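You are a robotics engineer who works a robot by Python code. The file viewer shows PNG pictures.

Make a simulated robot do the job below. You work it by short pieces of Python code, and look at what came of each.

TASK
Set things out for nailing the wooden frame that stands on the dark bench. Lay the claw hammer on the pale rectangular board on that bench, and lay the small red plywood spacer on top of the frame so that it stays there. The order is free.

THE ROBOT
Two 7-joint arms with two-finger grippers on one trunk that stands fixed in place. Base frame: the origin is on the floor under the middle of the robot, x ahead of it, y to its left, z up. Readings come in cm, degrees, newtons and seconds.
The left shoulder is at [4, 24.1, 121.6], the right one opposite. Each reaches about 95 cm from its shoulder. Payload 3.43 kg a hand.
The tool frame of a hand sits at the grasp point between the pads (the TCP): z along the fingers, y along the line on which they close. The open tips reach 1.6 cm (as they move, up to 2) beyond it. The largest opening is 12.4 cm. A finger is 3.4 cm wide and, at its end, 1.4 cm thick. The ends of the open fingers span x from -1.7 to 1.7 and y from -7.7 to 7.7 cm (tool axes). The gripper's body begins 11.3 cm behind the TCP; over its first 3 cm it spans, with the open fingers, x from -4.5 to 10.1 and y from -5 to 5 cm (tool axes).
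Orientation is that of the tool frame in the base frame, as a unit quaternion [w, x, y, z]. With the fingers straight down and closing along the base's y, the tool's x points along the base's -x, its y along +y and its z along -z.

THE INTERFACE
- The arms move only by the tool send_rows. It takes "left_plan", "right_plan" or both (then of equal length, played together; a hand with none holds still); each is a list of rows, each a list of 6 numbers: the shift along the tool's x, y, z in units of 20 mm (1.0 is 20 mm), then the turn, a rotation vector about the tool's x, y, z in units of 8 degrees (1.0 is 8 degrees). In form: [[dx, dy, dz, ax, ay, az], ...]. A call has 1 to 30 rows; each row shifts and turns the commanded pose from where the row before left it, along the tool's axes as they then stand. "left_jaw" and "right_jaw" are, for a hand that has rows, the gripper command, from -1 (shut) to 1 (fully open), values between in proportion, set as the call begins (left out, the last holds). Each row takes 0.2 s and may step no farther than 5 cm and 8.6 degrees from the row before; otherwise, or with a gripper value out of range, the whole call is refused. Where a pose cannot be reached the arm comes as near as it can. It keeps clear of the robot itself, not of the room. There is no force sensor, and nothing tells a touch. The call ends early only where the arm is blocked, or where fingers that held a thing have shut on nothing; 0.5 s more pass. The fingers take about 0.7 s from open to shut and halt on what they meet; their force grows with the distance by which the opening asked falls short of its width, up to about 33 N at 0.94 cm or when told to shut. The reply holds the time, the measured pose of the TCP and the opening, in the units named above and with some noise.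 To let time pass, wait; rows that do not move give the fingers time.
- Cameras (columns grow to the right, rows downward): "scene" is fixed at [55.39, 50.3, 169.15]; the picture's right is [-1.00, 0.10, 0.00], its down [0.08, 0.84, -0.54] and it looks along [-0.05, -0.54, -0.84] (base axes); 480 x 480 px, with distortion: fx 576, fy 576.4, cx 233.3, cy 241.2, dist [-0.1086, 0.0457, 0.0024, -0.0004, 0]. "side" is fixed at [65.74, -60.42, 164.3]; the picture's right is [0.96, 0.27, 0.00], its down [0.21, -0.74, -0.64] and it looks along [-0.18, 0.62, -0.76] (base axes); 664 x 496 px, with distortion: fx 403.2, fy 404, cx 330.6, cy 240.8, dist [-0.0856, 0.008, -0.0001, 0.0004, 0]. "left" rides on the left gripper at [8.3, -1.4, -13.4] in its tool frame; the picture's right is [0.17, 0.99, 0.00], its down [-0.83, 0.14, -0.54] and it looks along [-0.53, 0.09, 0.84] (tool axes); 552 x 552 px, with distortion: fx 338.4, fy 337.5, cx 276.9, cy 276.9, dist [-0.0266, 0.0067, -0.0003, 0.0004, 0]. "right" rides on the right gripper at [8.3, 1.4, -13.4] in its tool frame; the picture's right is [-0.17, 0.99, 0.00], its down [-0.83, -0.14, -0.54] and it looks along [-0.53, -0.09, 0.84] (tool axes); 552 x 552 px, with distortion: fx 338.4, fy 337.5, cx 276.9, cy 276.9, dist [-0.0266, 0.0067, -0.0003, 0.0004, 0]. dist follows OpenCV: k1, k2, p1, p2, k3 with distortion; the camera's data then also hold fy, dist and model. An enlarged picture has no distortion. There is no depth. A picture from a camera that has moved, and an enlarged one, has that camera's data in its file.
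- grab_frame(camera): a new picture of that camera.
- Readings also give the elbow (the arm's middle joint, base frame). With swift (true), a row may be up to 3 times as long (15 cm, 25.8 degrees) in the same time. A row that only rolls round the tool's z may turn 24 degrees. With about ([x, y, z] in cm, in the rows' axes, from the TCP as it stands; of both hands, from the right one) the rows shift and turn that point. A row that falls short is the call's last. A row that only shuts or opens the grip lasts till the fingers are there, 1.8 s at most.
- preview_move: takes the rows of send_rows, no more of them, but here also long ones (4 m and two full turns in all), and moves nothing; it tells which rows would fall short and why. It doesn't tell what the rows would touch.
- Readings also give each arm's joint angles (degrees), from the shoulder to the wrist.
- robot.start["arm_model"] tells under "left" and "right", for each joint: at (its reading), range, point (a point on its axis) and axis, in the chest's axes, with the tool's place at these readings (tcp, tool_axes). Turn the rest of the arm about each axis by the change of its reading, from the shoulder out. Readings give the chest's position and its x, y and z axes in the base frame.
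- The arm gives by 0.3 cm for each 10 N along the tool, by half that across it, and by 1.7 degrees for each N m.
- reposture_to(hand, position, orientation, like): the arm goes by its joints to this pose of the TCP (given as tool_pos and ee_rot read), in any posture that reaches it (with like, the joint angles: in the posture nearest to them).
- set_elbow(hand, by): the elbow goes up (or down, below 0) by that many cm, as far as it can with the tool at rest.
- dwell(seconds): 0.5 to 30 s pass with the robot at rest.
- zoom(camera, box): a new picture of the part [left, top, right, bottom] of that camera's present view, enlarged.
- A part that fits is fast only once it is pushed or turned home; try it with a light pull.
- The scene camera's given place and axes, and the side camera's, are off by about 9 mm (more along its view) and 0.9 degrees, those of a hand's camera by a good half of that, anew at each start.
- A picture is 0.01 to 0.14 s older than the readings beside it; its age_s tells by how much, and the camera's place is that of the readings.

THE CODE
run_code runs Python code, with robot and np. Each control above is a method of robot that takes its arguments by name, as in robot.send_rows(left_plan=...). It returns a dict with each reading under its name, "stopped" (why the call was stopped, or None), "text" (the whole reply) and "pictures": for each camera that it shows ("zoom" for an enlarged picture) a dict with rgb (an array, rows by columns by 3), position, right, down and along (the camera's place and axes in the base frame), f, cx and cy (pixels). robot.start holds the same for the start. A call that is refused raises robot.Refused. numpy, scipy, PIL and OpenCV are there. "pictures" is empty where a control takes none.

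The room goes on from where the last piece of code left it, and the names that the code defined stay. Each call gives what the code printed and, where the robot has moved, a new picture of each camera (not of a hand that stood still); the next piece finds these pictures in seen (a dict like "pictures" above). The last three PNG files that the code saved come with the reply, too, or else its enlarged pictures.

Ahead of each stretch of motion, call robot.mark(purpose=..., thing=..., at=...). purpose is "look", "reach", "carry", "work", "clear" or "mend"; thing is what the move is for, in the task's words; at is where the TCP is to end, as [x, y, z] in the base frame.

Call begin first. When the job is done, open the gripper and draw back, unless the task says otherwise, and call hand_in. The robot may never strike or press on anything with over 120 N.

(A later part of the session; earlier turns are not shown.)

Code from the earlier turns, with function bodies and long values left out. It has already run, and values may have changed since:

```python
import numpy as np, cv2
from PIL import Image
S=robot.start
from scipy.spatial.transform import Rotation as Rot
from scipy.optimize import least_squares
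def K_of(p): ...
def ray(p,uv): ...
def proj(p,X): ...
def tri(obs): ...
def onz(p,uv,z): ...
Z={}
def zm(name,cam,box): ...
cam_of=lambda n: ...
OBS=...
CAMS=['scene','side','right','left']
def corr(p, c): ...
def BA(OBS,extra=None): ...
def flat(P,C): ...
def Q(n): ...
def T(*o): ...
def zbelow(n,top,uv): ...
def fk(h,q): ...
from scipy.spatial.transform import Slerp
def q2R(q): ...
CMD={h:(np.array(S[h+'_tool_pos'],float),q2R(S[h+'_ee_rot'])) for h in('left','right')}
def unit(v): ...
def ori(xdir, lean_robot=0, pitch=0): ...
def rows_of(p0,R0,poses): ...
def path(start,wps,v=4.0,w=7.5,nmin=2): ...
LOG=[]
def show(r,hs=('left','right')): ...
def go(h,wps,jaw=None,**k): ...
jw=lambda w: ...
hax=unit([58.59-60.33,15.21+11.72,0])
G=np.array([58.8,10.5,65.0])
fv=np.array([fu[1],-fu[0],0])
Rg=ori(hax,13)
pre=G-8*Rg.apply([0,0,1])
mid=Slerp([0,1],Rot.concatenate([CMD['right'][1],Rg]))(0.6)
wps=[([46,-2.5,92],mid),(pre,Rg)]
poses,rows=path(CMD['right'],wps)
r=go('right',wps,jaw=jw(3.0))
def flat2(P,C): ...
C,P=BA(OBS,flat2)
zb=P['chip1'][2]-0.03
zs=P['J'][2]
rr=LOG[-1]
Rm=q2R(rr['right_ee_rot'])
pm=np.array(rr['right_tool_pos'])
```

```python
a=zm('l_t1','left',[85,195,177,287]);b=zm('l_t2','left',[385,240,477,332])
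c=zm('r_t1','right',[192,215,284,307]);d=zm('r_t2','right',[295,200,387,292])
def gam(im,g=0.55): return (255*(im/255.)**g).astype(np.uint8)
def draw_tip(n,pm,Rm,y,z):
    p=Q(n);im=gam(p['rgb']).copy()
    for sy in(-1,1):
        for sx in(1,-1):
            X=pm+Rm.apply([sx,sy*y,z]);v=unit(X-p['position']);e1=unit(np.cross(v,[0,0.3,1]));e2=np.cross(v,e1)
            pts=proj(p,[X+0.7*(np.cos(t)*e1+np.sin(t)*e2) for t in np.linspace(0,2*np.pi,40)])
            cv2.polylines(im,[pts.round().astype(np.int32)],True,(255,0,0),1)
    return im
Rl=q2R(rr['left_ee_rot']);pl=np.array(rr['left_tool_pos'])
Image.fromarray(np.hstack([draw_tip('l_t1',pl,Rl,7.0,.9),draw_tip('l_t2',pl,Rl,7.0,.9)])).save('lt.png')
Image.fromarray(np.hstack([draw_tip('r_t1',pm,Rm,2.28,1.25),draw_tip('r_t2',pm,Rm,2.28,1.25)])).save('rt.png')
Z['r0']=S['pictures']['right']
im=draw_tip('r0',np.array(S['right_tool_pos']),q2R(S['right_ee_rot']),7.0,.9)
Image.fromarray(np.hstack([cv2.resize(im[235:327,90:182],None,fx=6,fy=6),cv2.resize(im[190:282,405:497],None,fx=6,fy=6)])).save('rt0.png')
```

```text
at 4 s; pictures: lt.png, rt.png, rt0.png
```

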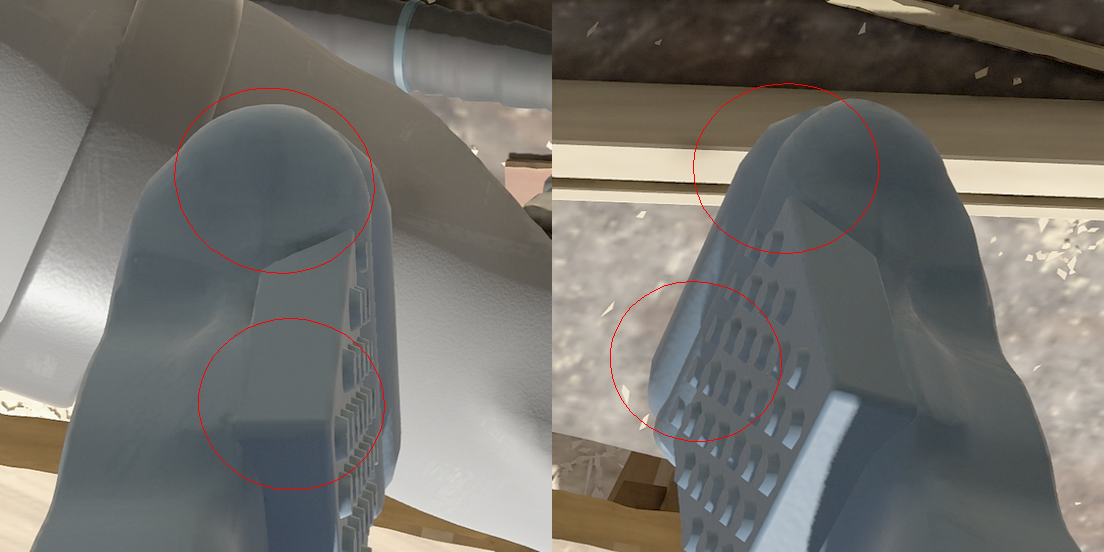

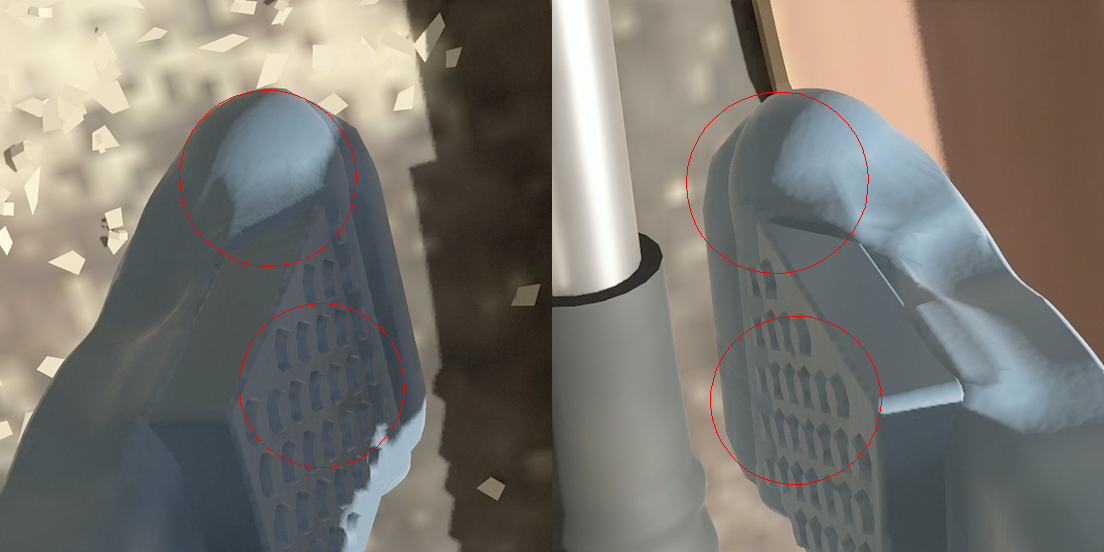

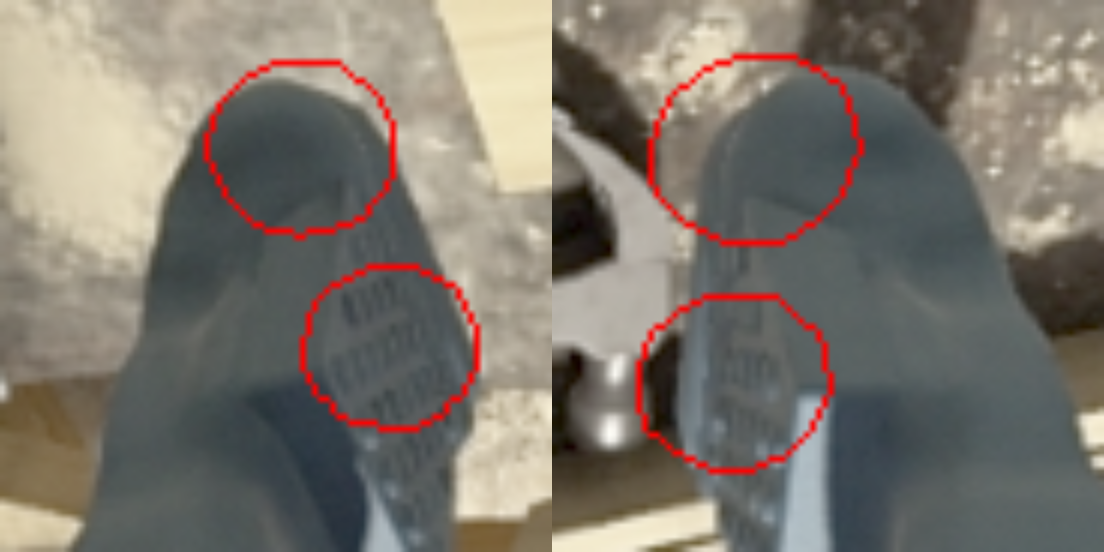

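```python
TP={'l_t1':(pl,Rl),'l_t2':(pl,Rl),'r_t1':(pm,Rm),'r_t2':(pm,Rm),'r0':(np.array(S['right_tool_pos']),q2R(S['right_ee_rot']))}
FO={'lo_open':[('l_t1',-1,(354,229)),('l_t2',1,(238,197)),('r0',-1,(146.6,264.6)),('r0',1,(436.8,222.6))],
'up_open':[('l_t1',-1,(335,421)),('l_t2',1,(286,391)),('r0',1,(445.9,255.2))],
'lo_3':[('r_t1',-1,(322,203)),('r_t2',1,(205,222))],
'up_3':[('r_t1',-1,(233,430)),('r_t2',1,(328,410))],
'lip_3':[('r_t1',-1,(356,128)),('r_t2',1,(168,146))]}
def BA2():
    keys=list(OBS);fk_=list(FO)
    X0=np.array([tri([(Z[n],uv) for n,uv in OBS[k]])[0] for k in keys]);F0=np.array([[1.3,6 if 'open' in k else 1.5,0] for k in fk_])
    sig={'scene':[.45,.45,.8,.55,.55,.55],'side':[.45,.45,.8,.55,.55,.55],'right':[.3,.3,.45,.3,.3,.3],'left':[.3,.3,.45,.3,.3,.3]}
    names={n for k in keys for n,_ in OBS[k]}|set(TP)
    def res(x):
        C={c:x[6*i:6*i+6] for i,c in enumerate(CAMS)};XX=x[24:].reshape(-1,3);X=XX[:len(keys)];F=XX[len(keys):];r=[]
        Qs={n:corr(Z[n],C[cam_of(n)]) for n in names}
        for k,Xk in zip(keys,X):
            for n,uv in OBS[k]:
                s=np.hypot(1.5,0.05*Z[n]['f']/np.linalg.norm(X0[keys.index(k)]-Z[n]['position']))
                r+=list((proj(Qs[n],Xk)[0]-uv)/s)
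        for k,Fk in zip(fk_,F):
            for n,sy,uv in FO[k]:
                r+=list((proj(Qs[n],TP[n][0]+TP[n][1].apply(Fk*[1,sy,1]))[0]-uv)/(Z[n]['f']/338*(2 if 'lip' in k else 0.7)))
        for c in CAMS:r+=list(C[c]/sig[c])
        r+=flat2(dict(zip(keys,X)),C)
        return np.array(r)
    s=least_squares(res,np.r_[np.zeros(24),X0.ravel(),F0.ravel()])
    C={c:s.x[6*i:6*i+6] for i,c in enumerate(CAMS)};P=dict(zip(keys+fk_,s.x[24:].reshape(-1,3)))
    sd=np.sqrt(np.diag(np.linalg.inv(s.jac.T@s.jac)))[24:].reshape(-1,3)
    print('cost',s.cost,len(s.fun))
    for c in C:print(c,C[c].round(2))
    for k,d in zip(keys+fk_,sd):print(k,P[k].round(2),d.round(2))
    return C,P
C,P=BA2()
zs=P['J'][2]
print('shaft edges',[onz(Q('r2a'),uv,zs).round(2) for uv in [(54,125),(133,110),(110,465),(176,455)]])
print('shaft/head',T(('sc_h',(200,231)),('l_h',(290,319)),('r_s',(514,123)),('sd_s',(224,68)),('r2a',(93,112))))
print('butt',T(('r_b',(497,350)),('sd_b',(446,82)),('l1',(33,227)),('sc_b',(140,425))))
zm('sd_g2','side',[320,205,430,287]);zm('sc_g2','scene',[165,295,255,385])
```

```text
cost 25.4098710406009 205
scene [-0.11 -0.19 -0.92  0.11 -0.03  0.18]
side [-0.1  -0.05 -0.14 -0.07 -0.18  0.05]
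right [-0.67  0.29  0.65 -0.08  0.01 -0.14]
left [-0.23  0.03  0.27  0.19 -0.05  0.16]
A [ 62.03 -35.2   64.21] [0.09 0.15 0.26]
B [ 50.25 -35.94  64.18] [0.1  0.14 0.26]
C [ 48.89 -13.95  64.21] [0.08 0.11 0.26]
D [ 60.7  -13.2   64.22] [0.08 0.12 0.26]
S1 [68.78 -0.07 62.78] [0.1  0.11 0.3 ]
S2 [64.54 -0.58 62.74] [0.09 0.1  0.3 ]
S3 [61.91 12.19 62.77] [0.09 0.09 0.31]
S4 [66.03 14.05 62.74] [0.11 0.09 0.31]
Tp [ 80.43 -38.11 100.79] [0.15 0.19 0.27]
Tm [ 78.37 -38.5  100.74] [0.15 0.19 0.27]
Bm [ 78.49 -38.43  67.07] [0.13 0.19 0.32]
Nh [ 65.93  25.2  106.1 ] [0.16 0.13 0.26]
Nb [ 66.    25.3  100.74] [0.15 0.13 0.27]
Dot [ 65.24  27.81 100.82] [0.16 0.13 0.28]
J [59.57  6.96 63.83] [0.09 0.1  0.31]
chip1 [61.32 13.   62.36] [0.1  0.09 0.32]
chip2 [67.32 11.85 62.36] [0.11 0.1  0.32]
chip3 [61.63 14.01 62.36] [0.1  0.09 0.32]
lo_open [ 1.78  5.83 -1.07] [0.63 0.56 1.19]
up_open [ 1.85  5.13 -3.58] [0.64 0.51 0.98]
lo_3 [ 1.78  1.72 -0.59] [0.74 0.19 1.4 ]
up_3 [ 1.64  2.11 -2.99] [0.78 0.24 1.18]
lip_3 [1.5  1.66 1.22] [1.   0.25 2.12]
shaft edges [array([58.26, 14.59, 63.83]), array([59.84, 14.65, 63.83]), array([58.74,  7.24, 63.83]), array([60.31,  7.17, 63.83])]
shaft/head (array([59.03, 14.88, 63.9 ]), [0.13, 0.07, 0.07, 0.03, 0.14])
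butt (array([ 60.76, -12.16,  63.94]), [0.2, 0.08, 0.17, 0.09])
at 4 s; pictures: sd_g2.png, sc_g2.png
```

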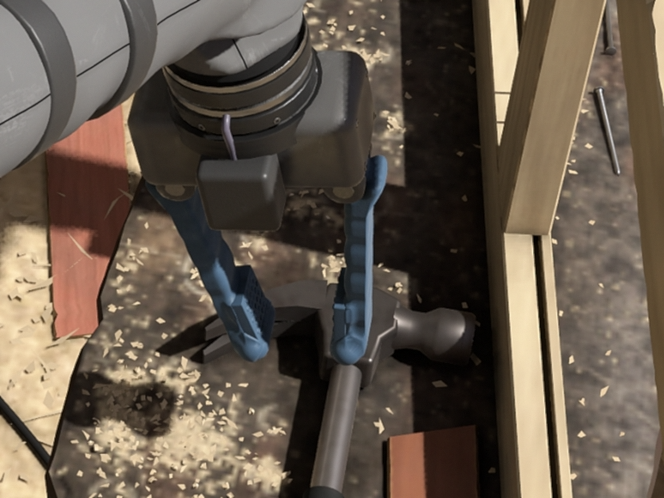

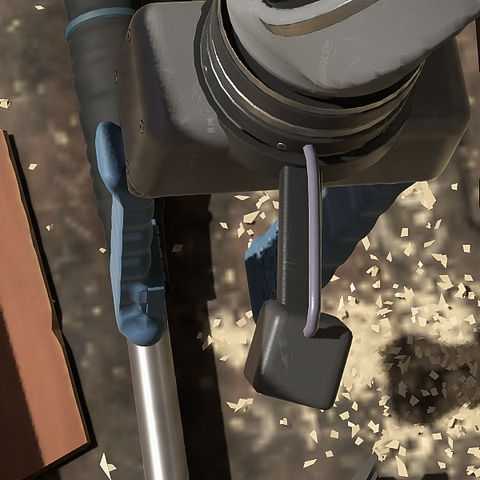

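```python
st=lambda r,h:(np.array(r[h+'_tool_pos'],float),q2R(r[h+'_ee_rot']))
R0,L0,R1=st(S,'right'),st(S,'left'),st(LOG[0],'right')
W=lambda t,x:t[0]+t[1].apply(x)
KN=[('sd_g2',W(R1,[-1,-2.3,1.25]),(255,347)),('sd_g2',W(R1,[-1,2.3,1.25]),(348,350)),('sc_g2',W(R1,[1,2.3,1.25]),(144,325)),
('r_t1',W(R1,[1,-2.35,1.25]),(270,178)),('r_t2',W(R1,[1,2.35,1.25]),(255,178)),
('sd_g',W(R0,[0,-7,.9]),(250,450)),('sd_g',W(R0,[0,7,.9]),(331,295)),('sd_g',W(L0,[0,-7,.9]),(498,170)),('sd_g',W(L0,[0,7,.9]),(543,66)),
('sc_g',W(L0,[0,7,.9]),(233,436)),('sc_g',W(L0,[0,-7,.9]),(122,153)),
('l_t1',W(L0,[1,-7.1,.85]),(275,195)),('l_t2',W(L0,[1,7.1,.85]),(300,185)),('r0',W(R0,[1,-7.1,.85]),(90+283/6-.4,235+168/6-.4)),('r0',W(R0,[1,7.1,.85]),(405+268/6-.4,190+160/6-.4))]
for n,X,uv in KN: print(n,((proj(Q(n),X)[0]-uv)/Z[n]['f']*np.linalg.norm(X-Z[n]['position'])).round(2))
flat1=flat2
def flat2(P,C):
    r=flat1(P,C)
    for n,X,uv in KN: r+=list((proj(corr(Z[n],C[cam_of(n)]),X)[0]-uv)/Z[n]['f']*np.linalg.norm(X-Z[n]['position'])/0.12)
    return r
C,P=BA2()
for n,X,uv in KN: print(n,((proj(Q(n),X)[0]-uv)/Z[n]['f']*np.linalg.norm(X-Z[n]['position'])).round(2))
zs=P['J'][2]
print('shaft edges',[onz(Q('r2a'),uv,zs).round(2) for uv in [(54,125),(133,110),(110,465),(176,455)]])
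```

```text
sd_g2 [-0.15  0.27]
sd_g2 [-0.08  0.27]
sc_g2 [-0.04 -0.16]
r_t1 [0.1  0.12]
r_t2 [0.07 0.13]
sd_g [0.2  0.47]
sd_g [0.13 0.49]
sd_g [0.09 0.8 ]
sd_g [0.02 0.75]
sc_g [-0.26 -0.02]
sc_g [-0.26 -0.09]
l_t1 [-0.02 -0.08]
l_t2 [-0.37 -0.08]
r0 [ 0.19 -0.02]
r0 [-0.11  0.02]
cost 35.6412375554317 235
scene [-0.17 -0.31 -0.36  0.02 -0.06  0.14]
side [-0.03  0.32  0.42 -0.06 -0.2  -0.06]
right [-0.55  0.27  1.02 -0.06 -0.12 -0.21]
left [-0.4  -0.01  0.62  0.24 -0.06  0.19]
A [ 62.13 -35.21  63.96] [0.08 0.1  0.1 ]
B [ 50.39 -35.96  63.94] [0.08 0.1  0.1 ]
C [ 49.01 -14.04  63.97] [0.05 0.08 0.09]
D [ 60.78 -13.28  63.97] [0.05 0.08 0.1 ]
S1 [68.82 -0.18 62.58] [0.06 0.07 0.12]
S2 [64.59 -0.69 62.54] [0.06 0.06 0.12]
S3 [61.97 12.04 62.56] [0.05 0.05 0.12]
S4 [66.08 13.9  62.54] [0.06 0.05 0.12]
Tp [ 80.42 -38.09 100.49] [0.12 0.14 0.16]
Tm [ 78.37 -38.48 100.44] [0.12 0.13 0.16]
Bm [ 78.53 -38.37  66.87] [0.11 0.12 0.22]
Nh [ 65.95  24.98 105.85] [0.1  0.07 0.11]
Nb [ 66.02  25.08 100.5 ] [0.09 0.07 0.12]
Dot [ 65.27  27.58 100.58] [0.09 0.07 0.12]
J [59.64  6.83 63.63] [0.06 0.06 0.14]
chip1 [61.38 12.84 62.16] [0.05 0.05 0.13]
chip2 [67.36 11.7  62.16] [0.07 0.05 0.13]
chip3 [61.69 13.86 62.17] [0.06 0.05 0.13]
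lo_open [1.03 6.36 0.33] [0.24 0.22 0.45]
up_open [ 1.1   5.6  -2.37] [0.24 0.2  0.38]
lo_3 [1.05 1.87 0.79] [0.36 0.1  0.69]
up_3 [ 0.83  2.31 -1.71] [0.36 0.12 0.55]
lip_3 [0.79 1.79 2.65] [0.77 0.2  1.66]
sd_g2 [-0.16 -0.04]
sd_g2 [-0.07 -0.03]
sc_g2 [ 0.02 -0.09]
r_t1 [-0.03  0.1 ]
r_t2 [0.06 0.1 ]
sd_g [ 0.   -0.01]
sd_g [-0.02 -0.06]
sd_g [0.04 0.22]
sd_g [0.02 0.11]
sc_g [-0.02  0.07]
sc_g [-0.04 -0.13]
l_t1 [ 0.01 -0.08]
l_t2 [ 0.   -0.03]
r0 [-0.06 -0.03]
r0 [ 0.02 -0.03]
shaft edges [array([58.36, 14.43, 63.63]), array([59.92, 14.49, 63.63]), array([58.83,  7.12, 63.63]), array([60.39,  7.05, 63.63])]
at 4 s; pictures: none, as the robot has not moved
```

```python
off=np.array(LOG[-1]['right_tool_pos'])-CMD['right'][0]
G=np.array([59.18,10.4,64.58])
robot.mark(purpose='reach',thing='claw hammer',at=G.tolist())
wps=[(G-off,Rg)]
poses,rows=path(CMD['right'],wps,v=2);t=robot.preview_move(right_plan=rows)['text'];print(t)
if 'every row' in t:
    r=go('right',wps,jaw=jw(2.5),v=2)
    zm('r3a','right',[200,130,400,330]);zm('sd_g3','side',[325,235,435,317]);zm('sc_g3','scene',[150,320,240,410])
```

```text
every row is in reach
6 rows
t 5.2 stopped stopped in row 6 (right hand): the arm was blocked; the commanded pose is now the measured one
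right [58.68, 10.44, 67.12] cmd [59.35 10.44 64.48] dR [ 0.05  0.82 -0.1 ] w 2.47 q [60.7, -10.6, -96.0, 42.0, -141.8, 73.2, -51.3] elbow [34.64, -14.2, 103.83]
at 5 s; pictures: scene, right, side, r3a.png, sd_g3.png, sc_g3.png
```

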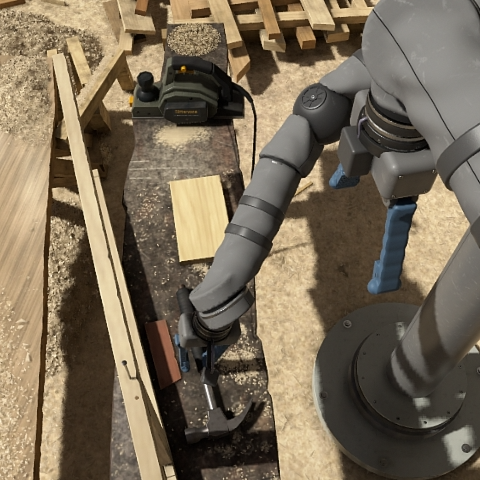

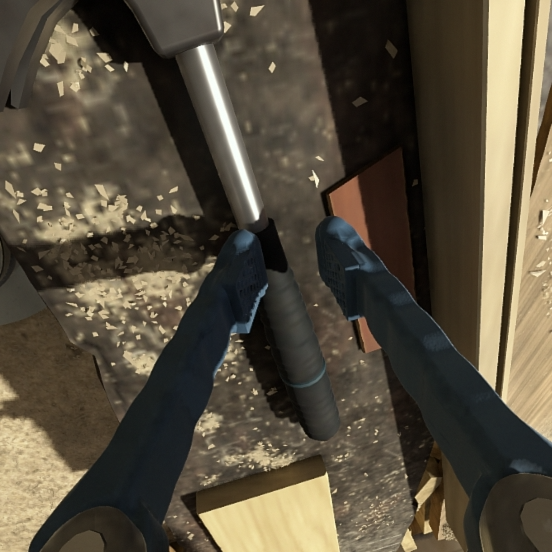

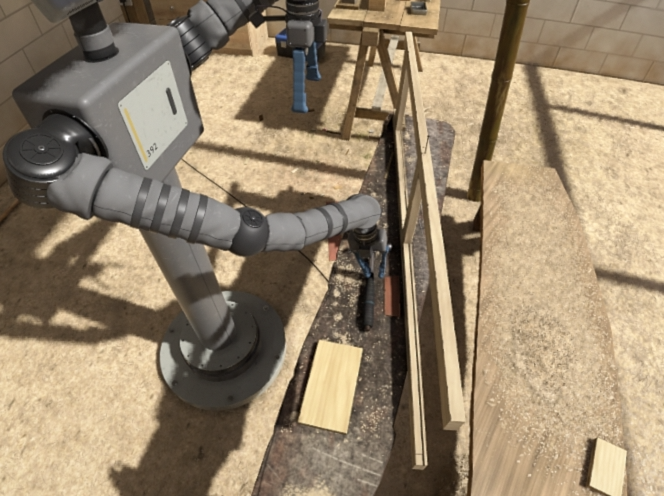

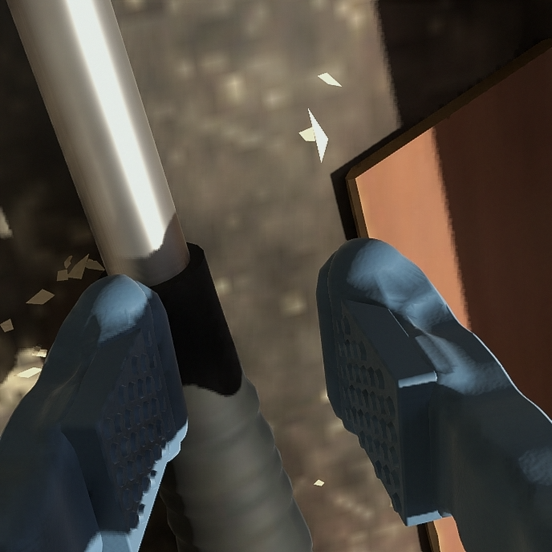

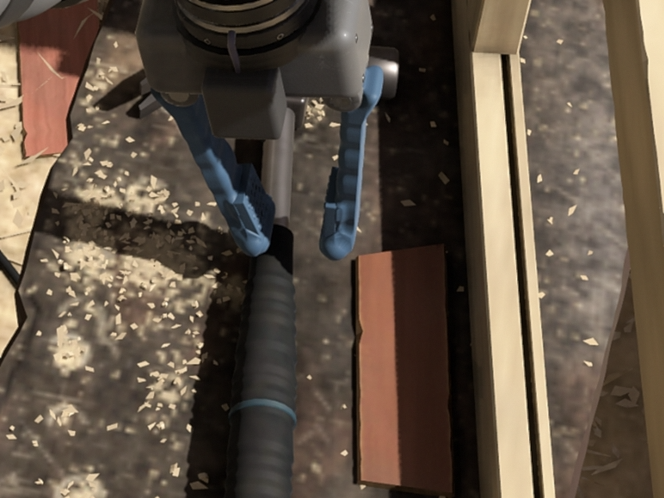

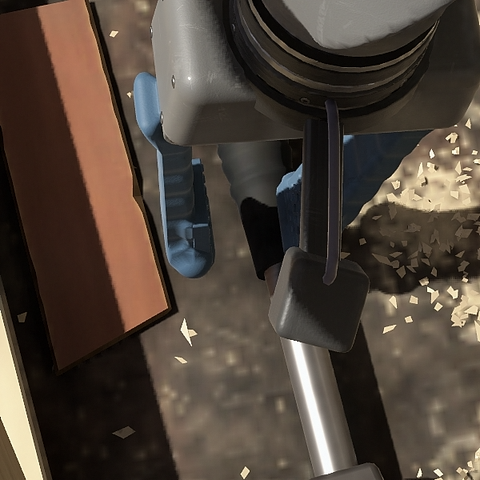

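```python
print(r['text'])
CMD['right']=st(r,'right')
Z['r3']=seen['right']
zm('r3b','right',[110,0,370,260]);zm('sc_h3','scene',[165,360,275,470]);zm('r3c','right',[180,350,380,550])
for n,ks in (('r3a',['S3','chip1','chip3']),('sc_g3',['S2','S3','S4','chip1']),('sd_g3',['S1','S2','S3','S4']),('r3c',['C','D'])):
    print(n,[(k,proj(Q(n),P[k])[0].round(0)) for k in ks])
```

```text
clock: 5.2
left_tool_pos: [38.01, 16.94, 118.21]
left_ee_rot: [0.0, -0.049, 0.999, -0.001]
left_gripper_width: 12.44
left_joint angles: [121.4, 45.7, -89.2, 119.6, -101.5, 122.5, -140.2]
left_elbow: [27.73, 48.05, 135.97]
right_tool_pos: [58.68, 10.44, 67.12]
right_ee_rot: [0.072, 0.681, 0.725, 0.078]
right_gripper_width: 2.47
right_joint angles: [60.7, -10.6, -96.0, 42.0, -141.8, 73.2, -51.3]
right_elbow: [34.64, -14.2, 103.83]
right joints allow a turn about the tool's z of: [230.0, -130.0]
chest position: [-0.04, 0.08, 121.58]
chest axes: [[1.0, 0.0, 0.0], [0.0, 1.0, 0.0001], [0.0, -0.0001, 1.0]]
stopped in row 6 (right hand): the arm was blocked; the commanded pose is now the measured one
r3a [('S3', array([347., 170.])), ('chip1', array([311., 129.])), ('chip3', array([324.,  74.]))]
sc_g3 [('S2', array([84., -3.])), ('S3', array([169., 308.])), ('S4', array([ 58., 369.])), ('chip1', array([187., 331.]))]
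sd_g3 [('S1', array([452., 492.])), ('S2', array([361., 480.])), ('S3', array([358., 254.])), ('S4', array([445., 244.]))]
r3c [('C', array([ 53., 443.])), ('D', array([401., 332.]))]
at 5 s; pictures: r3b.png, sc_h3.png, r3c.png
```

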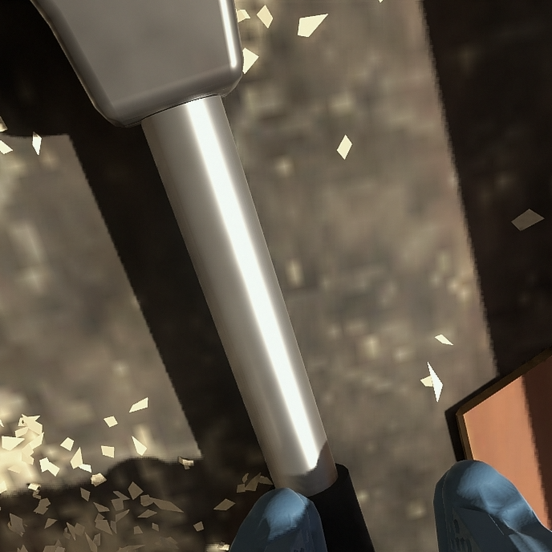

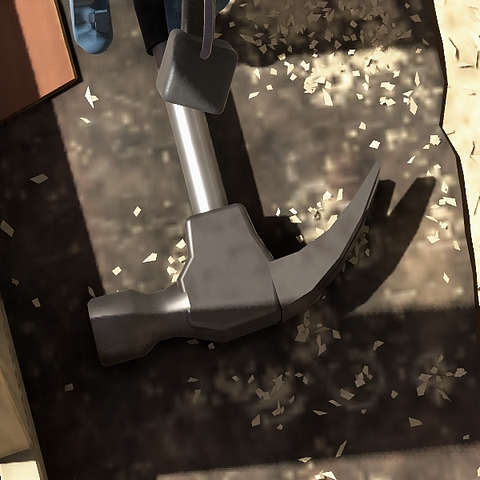

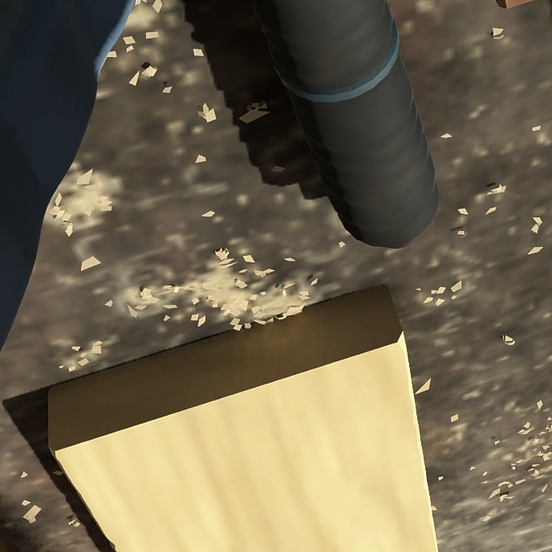

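```python
OBS['S3'].append(('r3a',(355,178)));OBS['chip1'].append(('r3a',(316,135)));OBS['chip3'].append(('r3a',(329,80)))
OBS['C'].append(('r3c',(55,450)));OBS['D'].append(('r3c',(403,338)));OBS['S4'].append(('r3',(401.5,149.5)));OBS['S2'].append(('r3',(366,352.5)))
OBS['chip4']=[('r3b',(528,220)),('sc_h3',(39,178)),('sc_g3',(123,432)),('sc_h',(90,292)),('l_h',(308,428))]
C,P=BA2()
zs=P['J'][2]
E=np.array([onz(Q('r3b'),uv,zs) for uv in [(141,122),(220,97),(271,480),(331,455)]]);print(E.round(2))
E2=np.array([onz(Q('sc_h3'),uv,zs) for uv in [(192,216),(227,207),(168,110),(205,112)]]);print(E2.round(2))
E3=np.array([onz(Q('r3c'),uv,zs) for uv in [(277,70),(398,35)]]);print(E3.round(2))
E4=np.array([onz(Q('sd_g3'),uv,zs) for uv in [(231,408),(298,416),(264,150),(293,150)]]);print(E4.round(2))
a,b=E[:2].mean(0),E[2:].mean(0);print(a,b,unit(a-b),unit(a-E3.mean(0)))
print('head',[onz(Q('sc_h3'),uv,zs+dz).round(2) for uv,dz in [((378,162),.8),((225,337),1),((95,332),0),((280,315),1)]])
```

```text
cost 55.01228872654435 259
scene [-0.09 -0.31 -0.14  0.03 -0.1   0.19]
side [-0.12  0.35  0.61 -0.01 -0.14 -0.09]
right [-0.57  0.22  1.03 -0.16 -0.06 -0.17]
left [-0.39 -0.06  0.64  0.15 -0.09  0.2 ]
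A [ 62.11 -35.09  64.08] [0.08 0.09 0.1 ]
B [ 50.4  -35.83  64.06] [0.08 0.09 0.1 ]
C [ 49.04 -13.97  64.13] [0.05 0.07 0.09]
D [ 60.77 -13.21  64.13] [0.05 0.07 0.09]
S1 [68.79 -0.15 62.78] [0.06 0.06 0.11]
S2 [64.58 -0.66 62.75] [0.06 0.06 0.11]
S3 [61.97 12.04 62.78] [0.05 0.05 0.11]
S4 [66.04 13.89 62.75] [0.05 0.05 0.11]
Tp [ 80.33 -38.   100.53] [0.12 0.13 0.16]
Tm [ 78.28 -38.39 100.47] [0.12 0.13 0.16]
Bm [ 78.46 -38.26  67.02] [0.11 0.12 0.22]
Nh [ 65.88  24.94 105.92] [0.09 0.07 0.11]
Nb [ 65.96  25.05 100.59] [0.09 0.07 0.12]
Dot [ 65.21  27.54 100.67] [0.09 0.07 0.12]
J [59.65  6.86 63.76] [0.05 0.06 0.14]
chip1 [61.37 12.84 62.36] [0.05 0.05 0.12]
chip2 [67.31 11.72 62.36] [0.06 0.05 0.12]
chip3 [61.68 13.85 62.37] [0.05 0.05 0.12]
chip4 [63.83 16.27 62.39] [0.07 0.05 0.17]
lo_open [1.05 6.35 0.36] [0.24 0.22 0.45]
up_open [ 1.12  5.6  -2.35] [0.24 0.2  0.38]
lo_3 [1.09 1.86 0.78] [0.36 0.1  0.7 ]
up_3 [ 0.9   2.29 -1.76] [0.36 0.12 0.55]
lip_3 [0.81 1.79 2.68] [0.79 0.21 1.69]
[[55.65 18.89 63.76]
 [57.16 19.13 63.76]
 [56.83 11.51 63.76]
 [58.36 11.87 63.76]]
[[57.22 19.04 63.76]
 [55.68 18.81 63.76]
 [57.91 14.27 63.76]
 [56.29 14.53 63.76]]
[[57.93  0.13 63.76]
 [61.16  0.34 63.76]]
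[[57.84  0.83 63.76]
 [61.02  1.27 63.76]
 [56.   16.47 63.76]
 [57.45 16.89 63.76]]
[56.40497919 19.00717658 63.7570057 ] [57.59530966 11.68997763 63.7570057 ] [-0.16056503  0.98702526  0.        ] [-0.16498939  0.98629534  0.        ]
head [array([49.01, 17.77, 64.56]), array([56.22, 24.49, 64.76]), array([61.65, 23.49, 63.76]), array([53.86, 23.83, 64.76])]
at 5 s; pictures: none, as the robot has not moved
```

```python
hax=unit([-0.163,0.987,0]);Rg=ori(hax,15);zt=Rg.apply([0,0,1])
SH=np.array([57.05,15.0,63.76]);G=SH-0.95*zt;print(G)
pre=G-3.2*zt
p0=CMD['right'][0]
wps=[(p0+[-0.5,0.8,1.0],Slerp([0,1],Rot.concatenate([CMD['right'][1],Rg]))(0.2)),(pre,Rg)]
poses,rows=path(CMD['right'],wps+[(G-[0,0,.3],Rg)],v=2);t=robot.preview_move(right_plan=rows)['text'];print(t)
if 'every row' in t:
    robot.mark(purpose='mend',thing='claw hammer',at=G.tolist())
    r=go('right',wps,jaw=jw(2.85),v=2)
    zm('r4a','right',[170,70,410,310])
    print(np.array([proj(Q('r4a'),SH+hax*s)[0] for s in(-3,0,3)]).round(0))
```

```text
[56.80740782 14.95993665 64.67762953]
every row is in reach
4 rows
t 6.4 stopped None
right [55.88, 14.89, 67.67] cmd [55.99 14.82 67.77] dR [-0.04 -0.33 -0.14] w 2.88 q [60.6, -12.8, -99.2, 46.9, -145.4, 72.8, -47.6] elbow [34.39, -12.99, 103.91]
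[[288. 475.]
 [271. 370.]
 [251. 245.]]
at 6 s; pictures: scene, right, side, r4a.png
```

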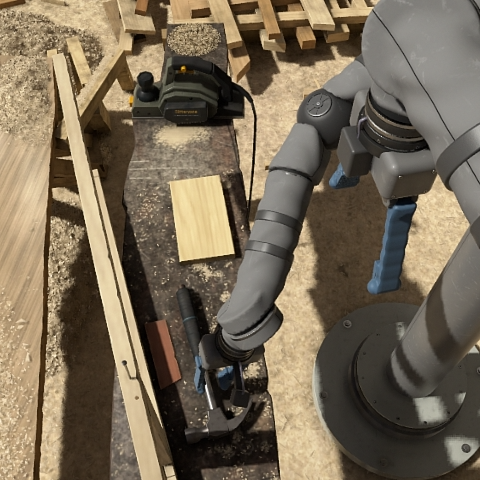

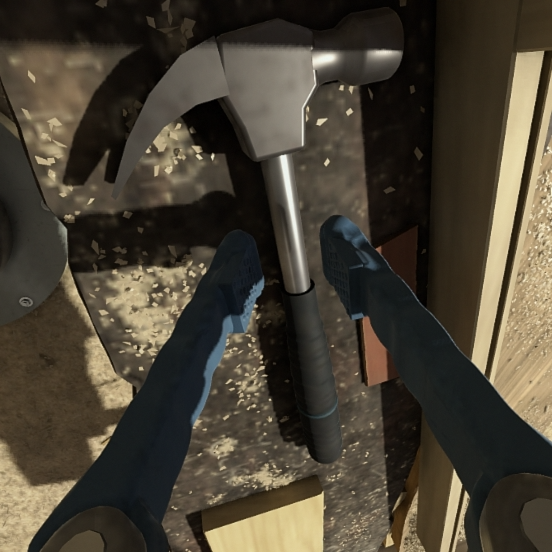

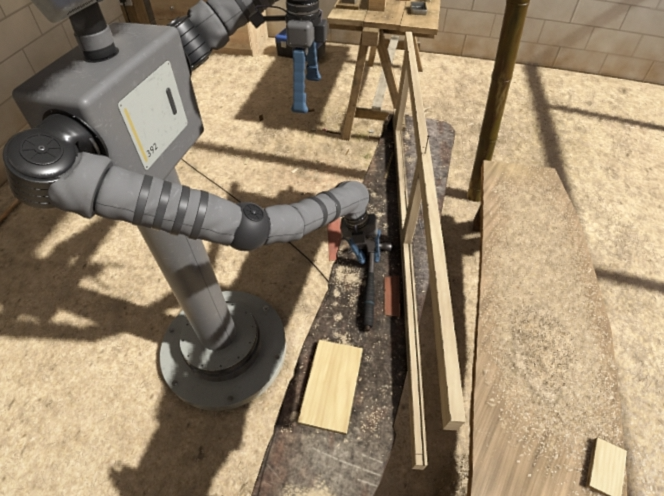

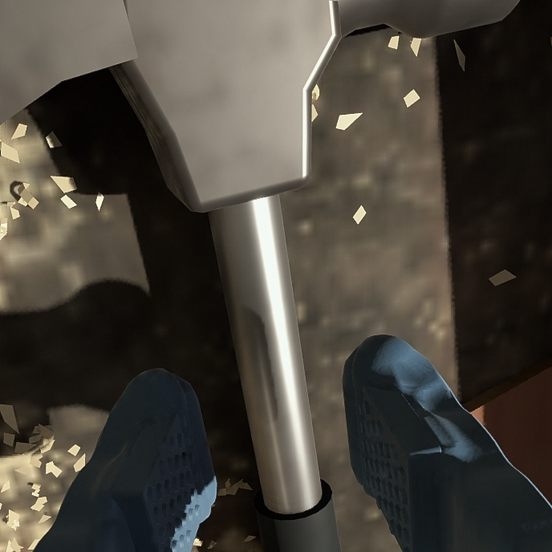

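```python
off=np.array(r['right_tool_pos'])-CMD['right'][0]
G=SH+0.5*hax-1.05*zt
wps=[(G-off,Rg)]
poses,rows=path(CMD['right'],wps,v=1.3);t=robot.preview_move(right_plan=rows)['text'];print(t,G)
if 'every row' in t:
    robot.mark(purpose='reach',thing='claw hammer',at=G.tolist())
    r=go('right',wps,v=1.3)
    zm('r5a','right',[190,150,390,350]);zm('sd_g5','side',[315,220,425,302])
```

```text
every row is in reach [56.70040186 15.44903746 64.77422212]
4 rows
t 7.7 stopped None
right [56.74, 15.51, 64.81] cmd [56.81 15.38 64.87] dR [-0.08 -0.17  0.02] w 2.88 q [57.0, -18.7, -97.8, 32.6, -142.9, 66.7, -52.9] elbow [31.91, -9.27, 102.75]
at 8 s; pictures: scene, right, side, r5a.png, sd_g5.png
```

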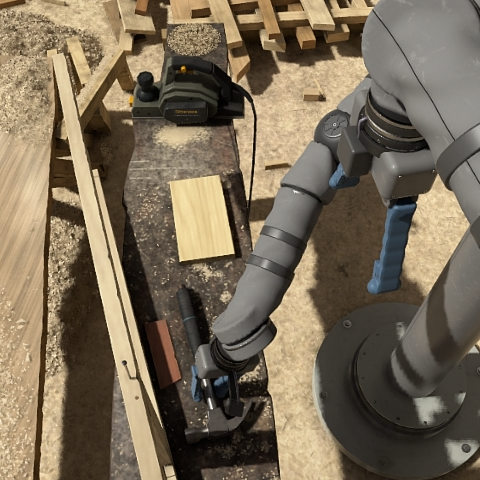

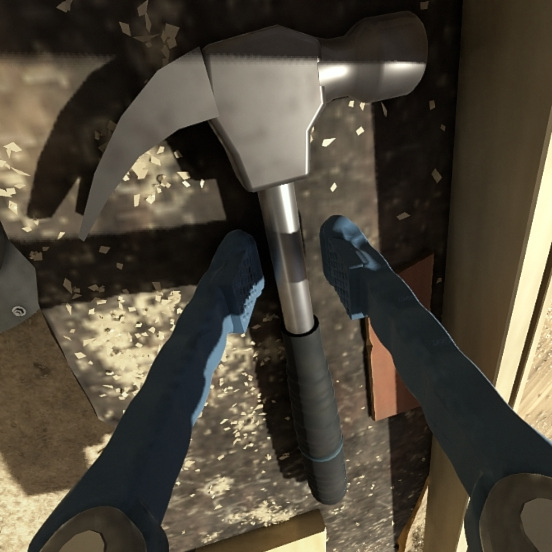

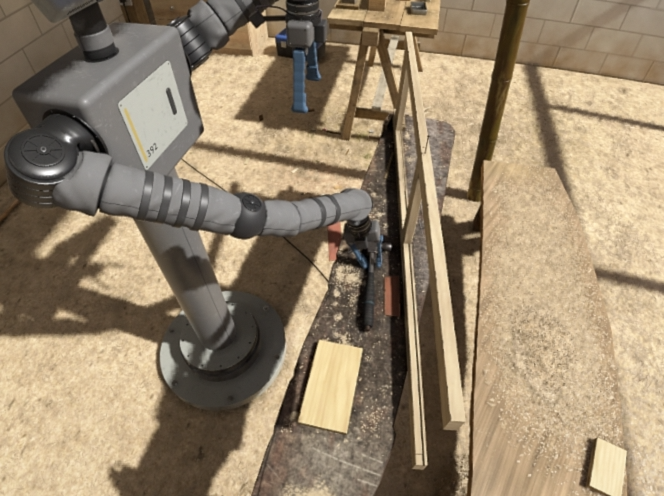

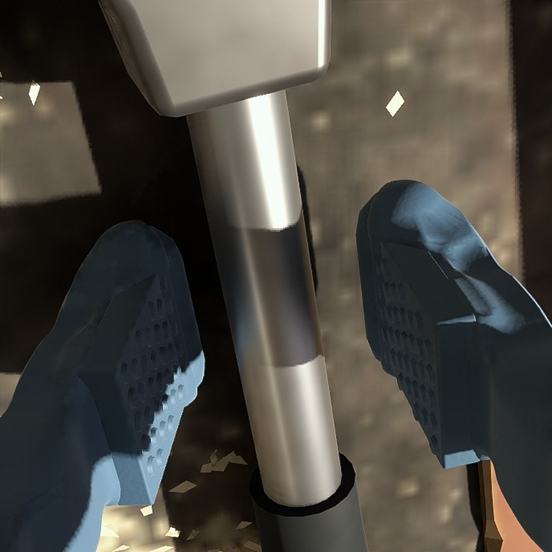

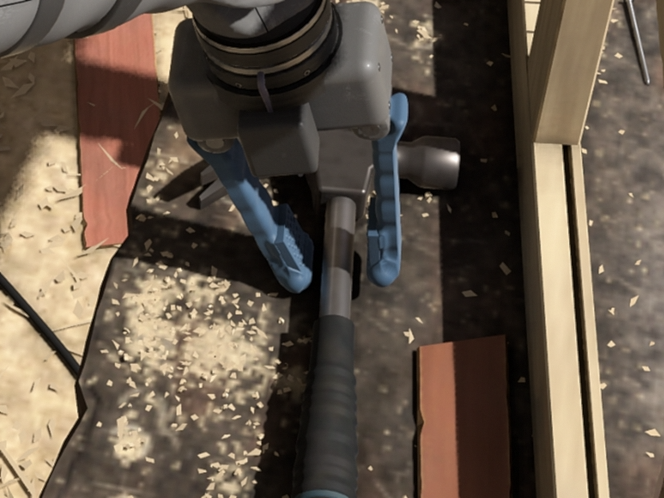

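```python
def send(h,poses,jaw=None):
    a={h+'_plan':rows_of(*CMD[h],poses)}
    if jaw is not None:a[h+'_jaw']=jaw
    r=robot.send_rows(**a);CMD[h]=poses[-1];LOG.append(r);show(r,[h])
    if r['stopped']:CMD[h]=st(r,h)
    return r
p0=CMD['right'][0]
r=send('right',[(p0+zt*d,Rg) for d in (0.12,0.26,0.34,0.34)],jaw=-1)
zm('r6a','right',[190,150,390,350]);zm('sd_g6','side',[315,220,425,302])
```

```text
t 8.7 stopped None
right [56.79, 15.45, 64.62] cmd [56.9  15.4  64.54] dR [ 0.01 -0.25  0.03] w 1.52 q [56.8, -19.3, -97.7, 31.2, -142.6, 66.2, -53.6] elbow [31.85, -8.92, 102.98]
at 9 s; pictures: scene, right, side, r6a.png, sd_g6.png
```

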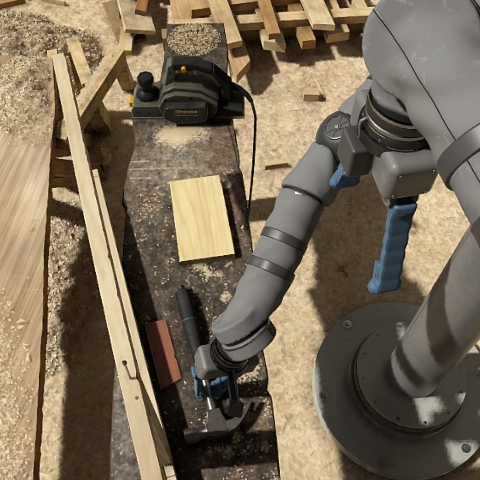

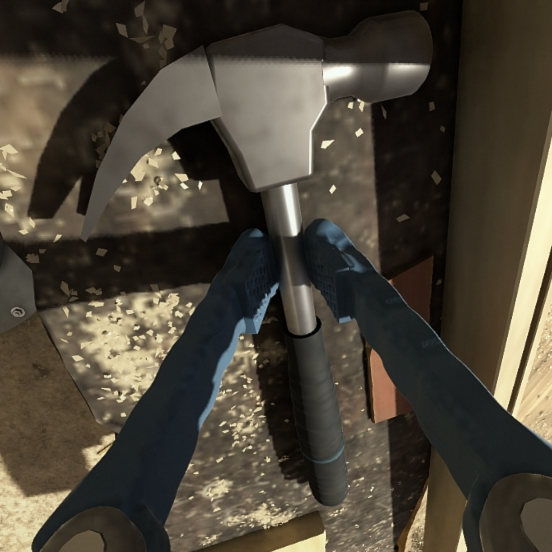

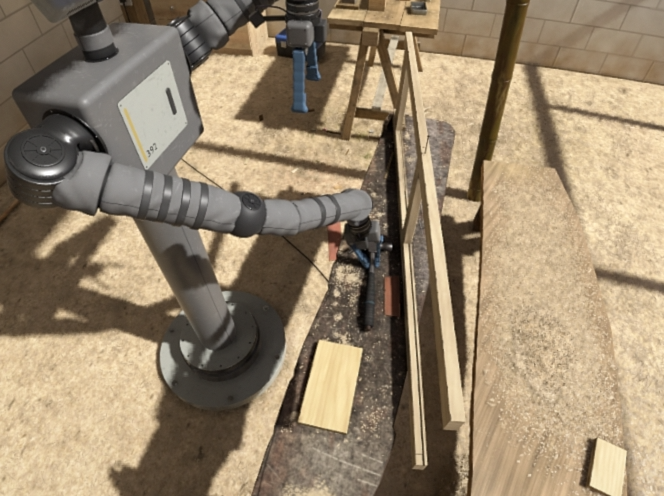

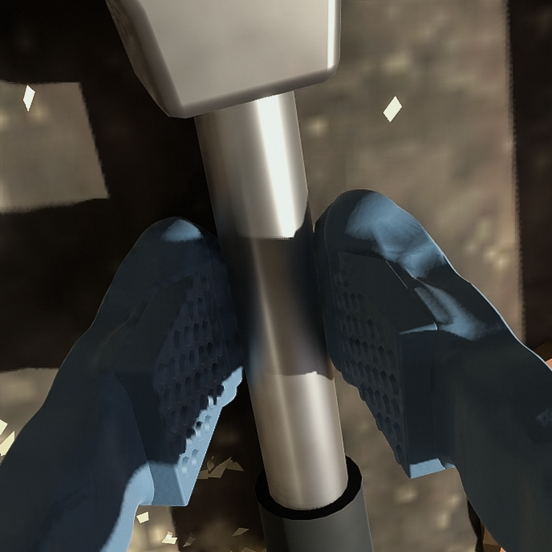

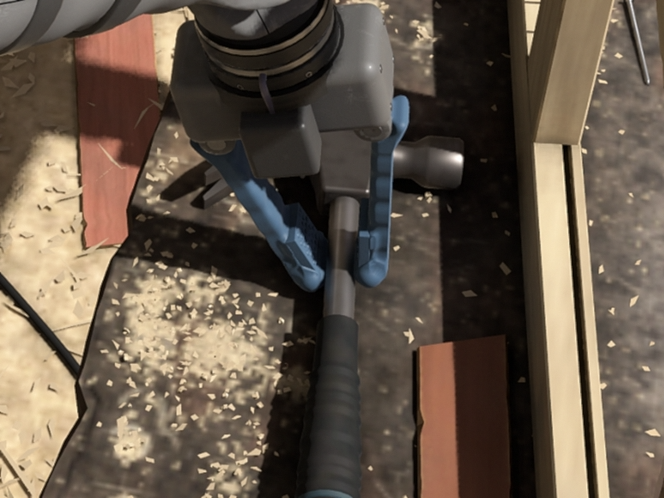

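```python
bax=unit((P['D']-P['A']+P['C']-P['B'])*[1,1,0]);bn=np.array([bax[1],-bax[0],0]);bc=np.mean([P[k] for k in 'ABCD'],0)
Rp=ori(bax,15);PL=bc+1.15*bax+0.3*bn;PL[2]=66.5;print(bc,PL)
sl=Slerp([0,1],Rot.concatenate([Rg,Rp]))
robot.mark(purpose='carry',thing='claw hammer',at=PL.tolist())
p0=CMD['right'][0]
r=go('right',[(p0+[-0.3,-0.3,2.5],sl(0.05)),(p0+[-0.6,-3,5.5],sl(0.25))],v=1.6)
```

```text
[ 55.58106863 -24.52526145  64.10062769] [ 55.80968138 -23.3589698   66.5       ]
6 rows
t 10.3 stopped None
right [56.36, 12.46, 69.96] cmd [56.3  12.4  70.04] dR [-0.38 -0.51  0.21] w 1.52 q [65.0, -7.6, -101.9, 56.4, -143.4, 75.0, -43.5] elbow [36.56, -16.47, 105.74]
at 10 s; pictures: scene, right, side
```

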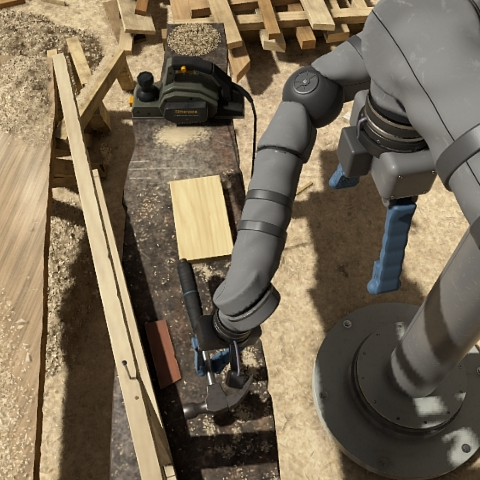

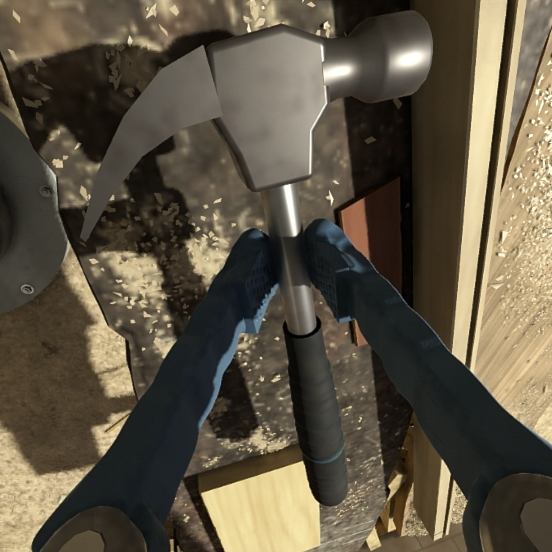

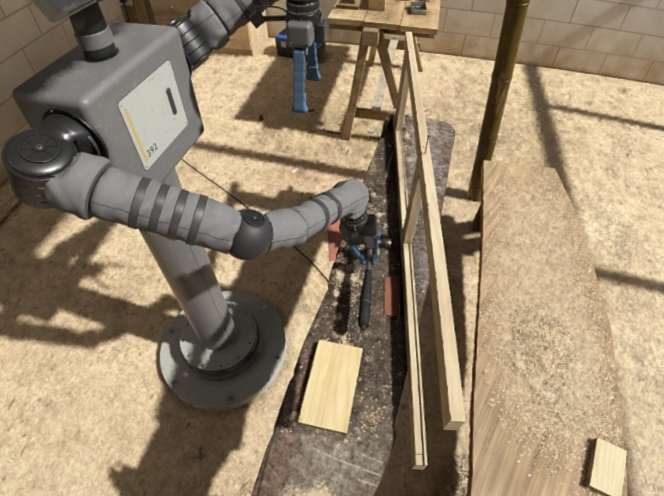

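```python
wps=[(PL+[0,8,3.8],sl(0.95)),(PL+[0,0,1.5],Rp)]
poses,rows=path(CMD['right'],wps,v=3.5);t=robot.preview_move(right_plan=rows)['text'];print(t)
if 'every row' in t:
    r=go('right',wps,v=3.5)
    Z['r7']=seen['right']
    print([(k,proj(Q('r7'),P[k])[0].round(0)) for k in 'ABCD'])
    zm('sc_b7','scene',[130,120,290,280])
```

```text
every row is in reach
12 rows
t 13.2 stopped None
right [55.87, -23.39, 67.94] cmd [ 55.81 -23.36  68.  ] dR [-0.29 -0.29 -0.05] w 1.52 q [66.0, 40.4, -104.2, 88.6, -141.9, 61.5, -45.7] elbow [31.07, -45.46, 108.7]
[('A', array([321., 546.])), ('B', array([236., 576.])), ('C', array([201., 494.])), ('D', array([318., 457.]))]
at 13 s; pictures: scene, right, side, sc_b7.png
```

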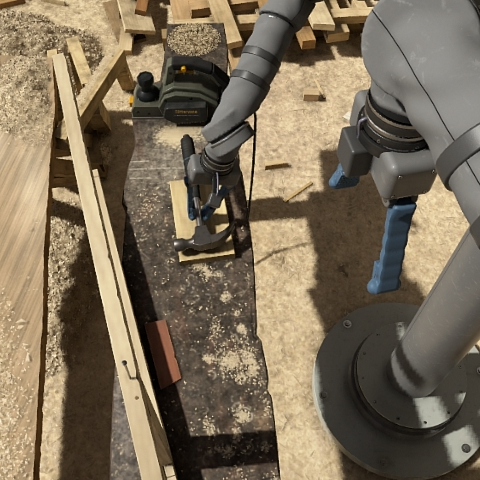

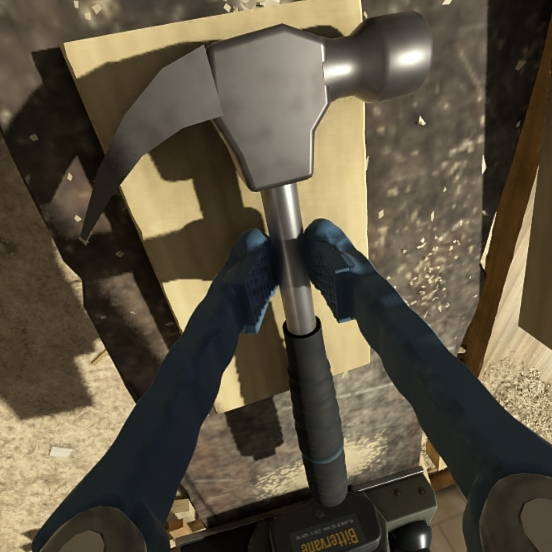

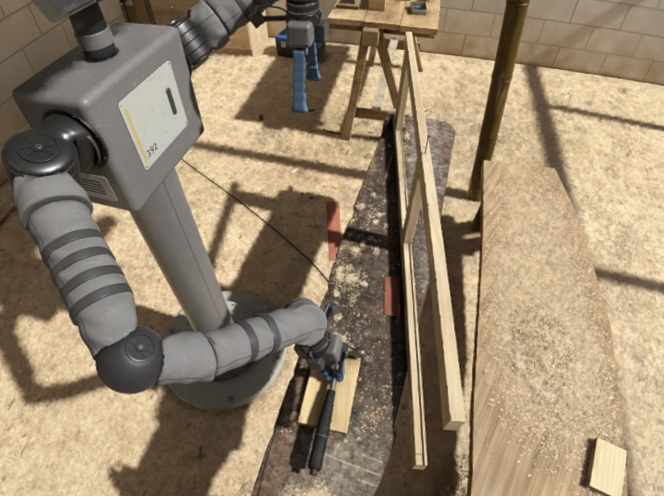

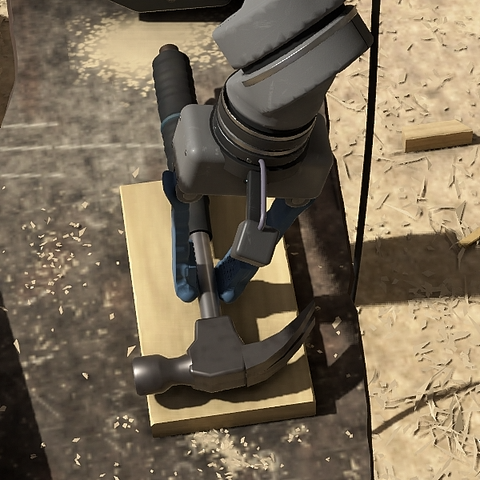

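```python
Z['r7']=seen['right']
print([(k,proj(Q('r7'),P[k])[0].round(0)) for k in 'ABCD'])
print(T(('r7',(63,43)),('r3c',(55,450)),('r2b',(71,202))),T(('r7',(370,362)),('r2b',(486,410))),T(('r7',(218,414)),('r2b',(212,504))))
r=go('right',[(PL+[-0.1,0.1,-0.05],Rp)],v=0.6)
zm('sd_b8','side',[270,335,400,485])
```

```text
[('A', array([368., 360.])), ('B', array([215., 411.])), ('C', array([55., 39.])), ('D', array([356., -15.]))]
(array([ 49.13, -14.08,  64.07]), [0.12, 0.12, 0.11]) (array([ 62.2 , -35.29,  64.04]), [0.13, 0.13]) (array([ 50.41, -36.68,  63.69]), [0.08, 0.08])
4 rows
t 14.2 stopped None
right [55.73, -23.29, 66.7] cmd [ 55.71 -23.26  66.45] dR [-0.29 -0.29 -0.05] w 1.52 q [64.6, 39.6, -104.1, 86.9, -142.3, 60.2, -45.3] elbow [31.06, -45.06, 108.14]
at 14 s; pictures: scene, right, side, sd_b8.png
```

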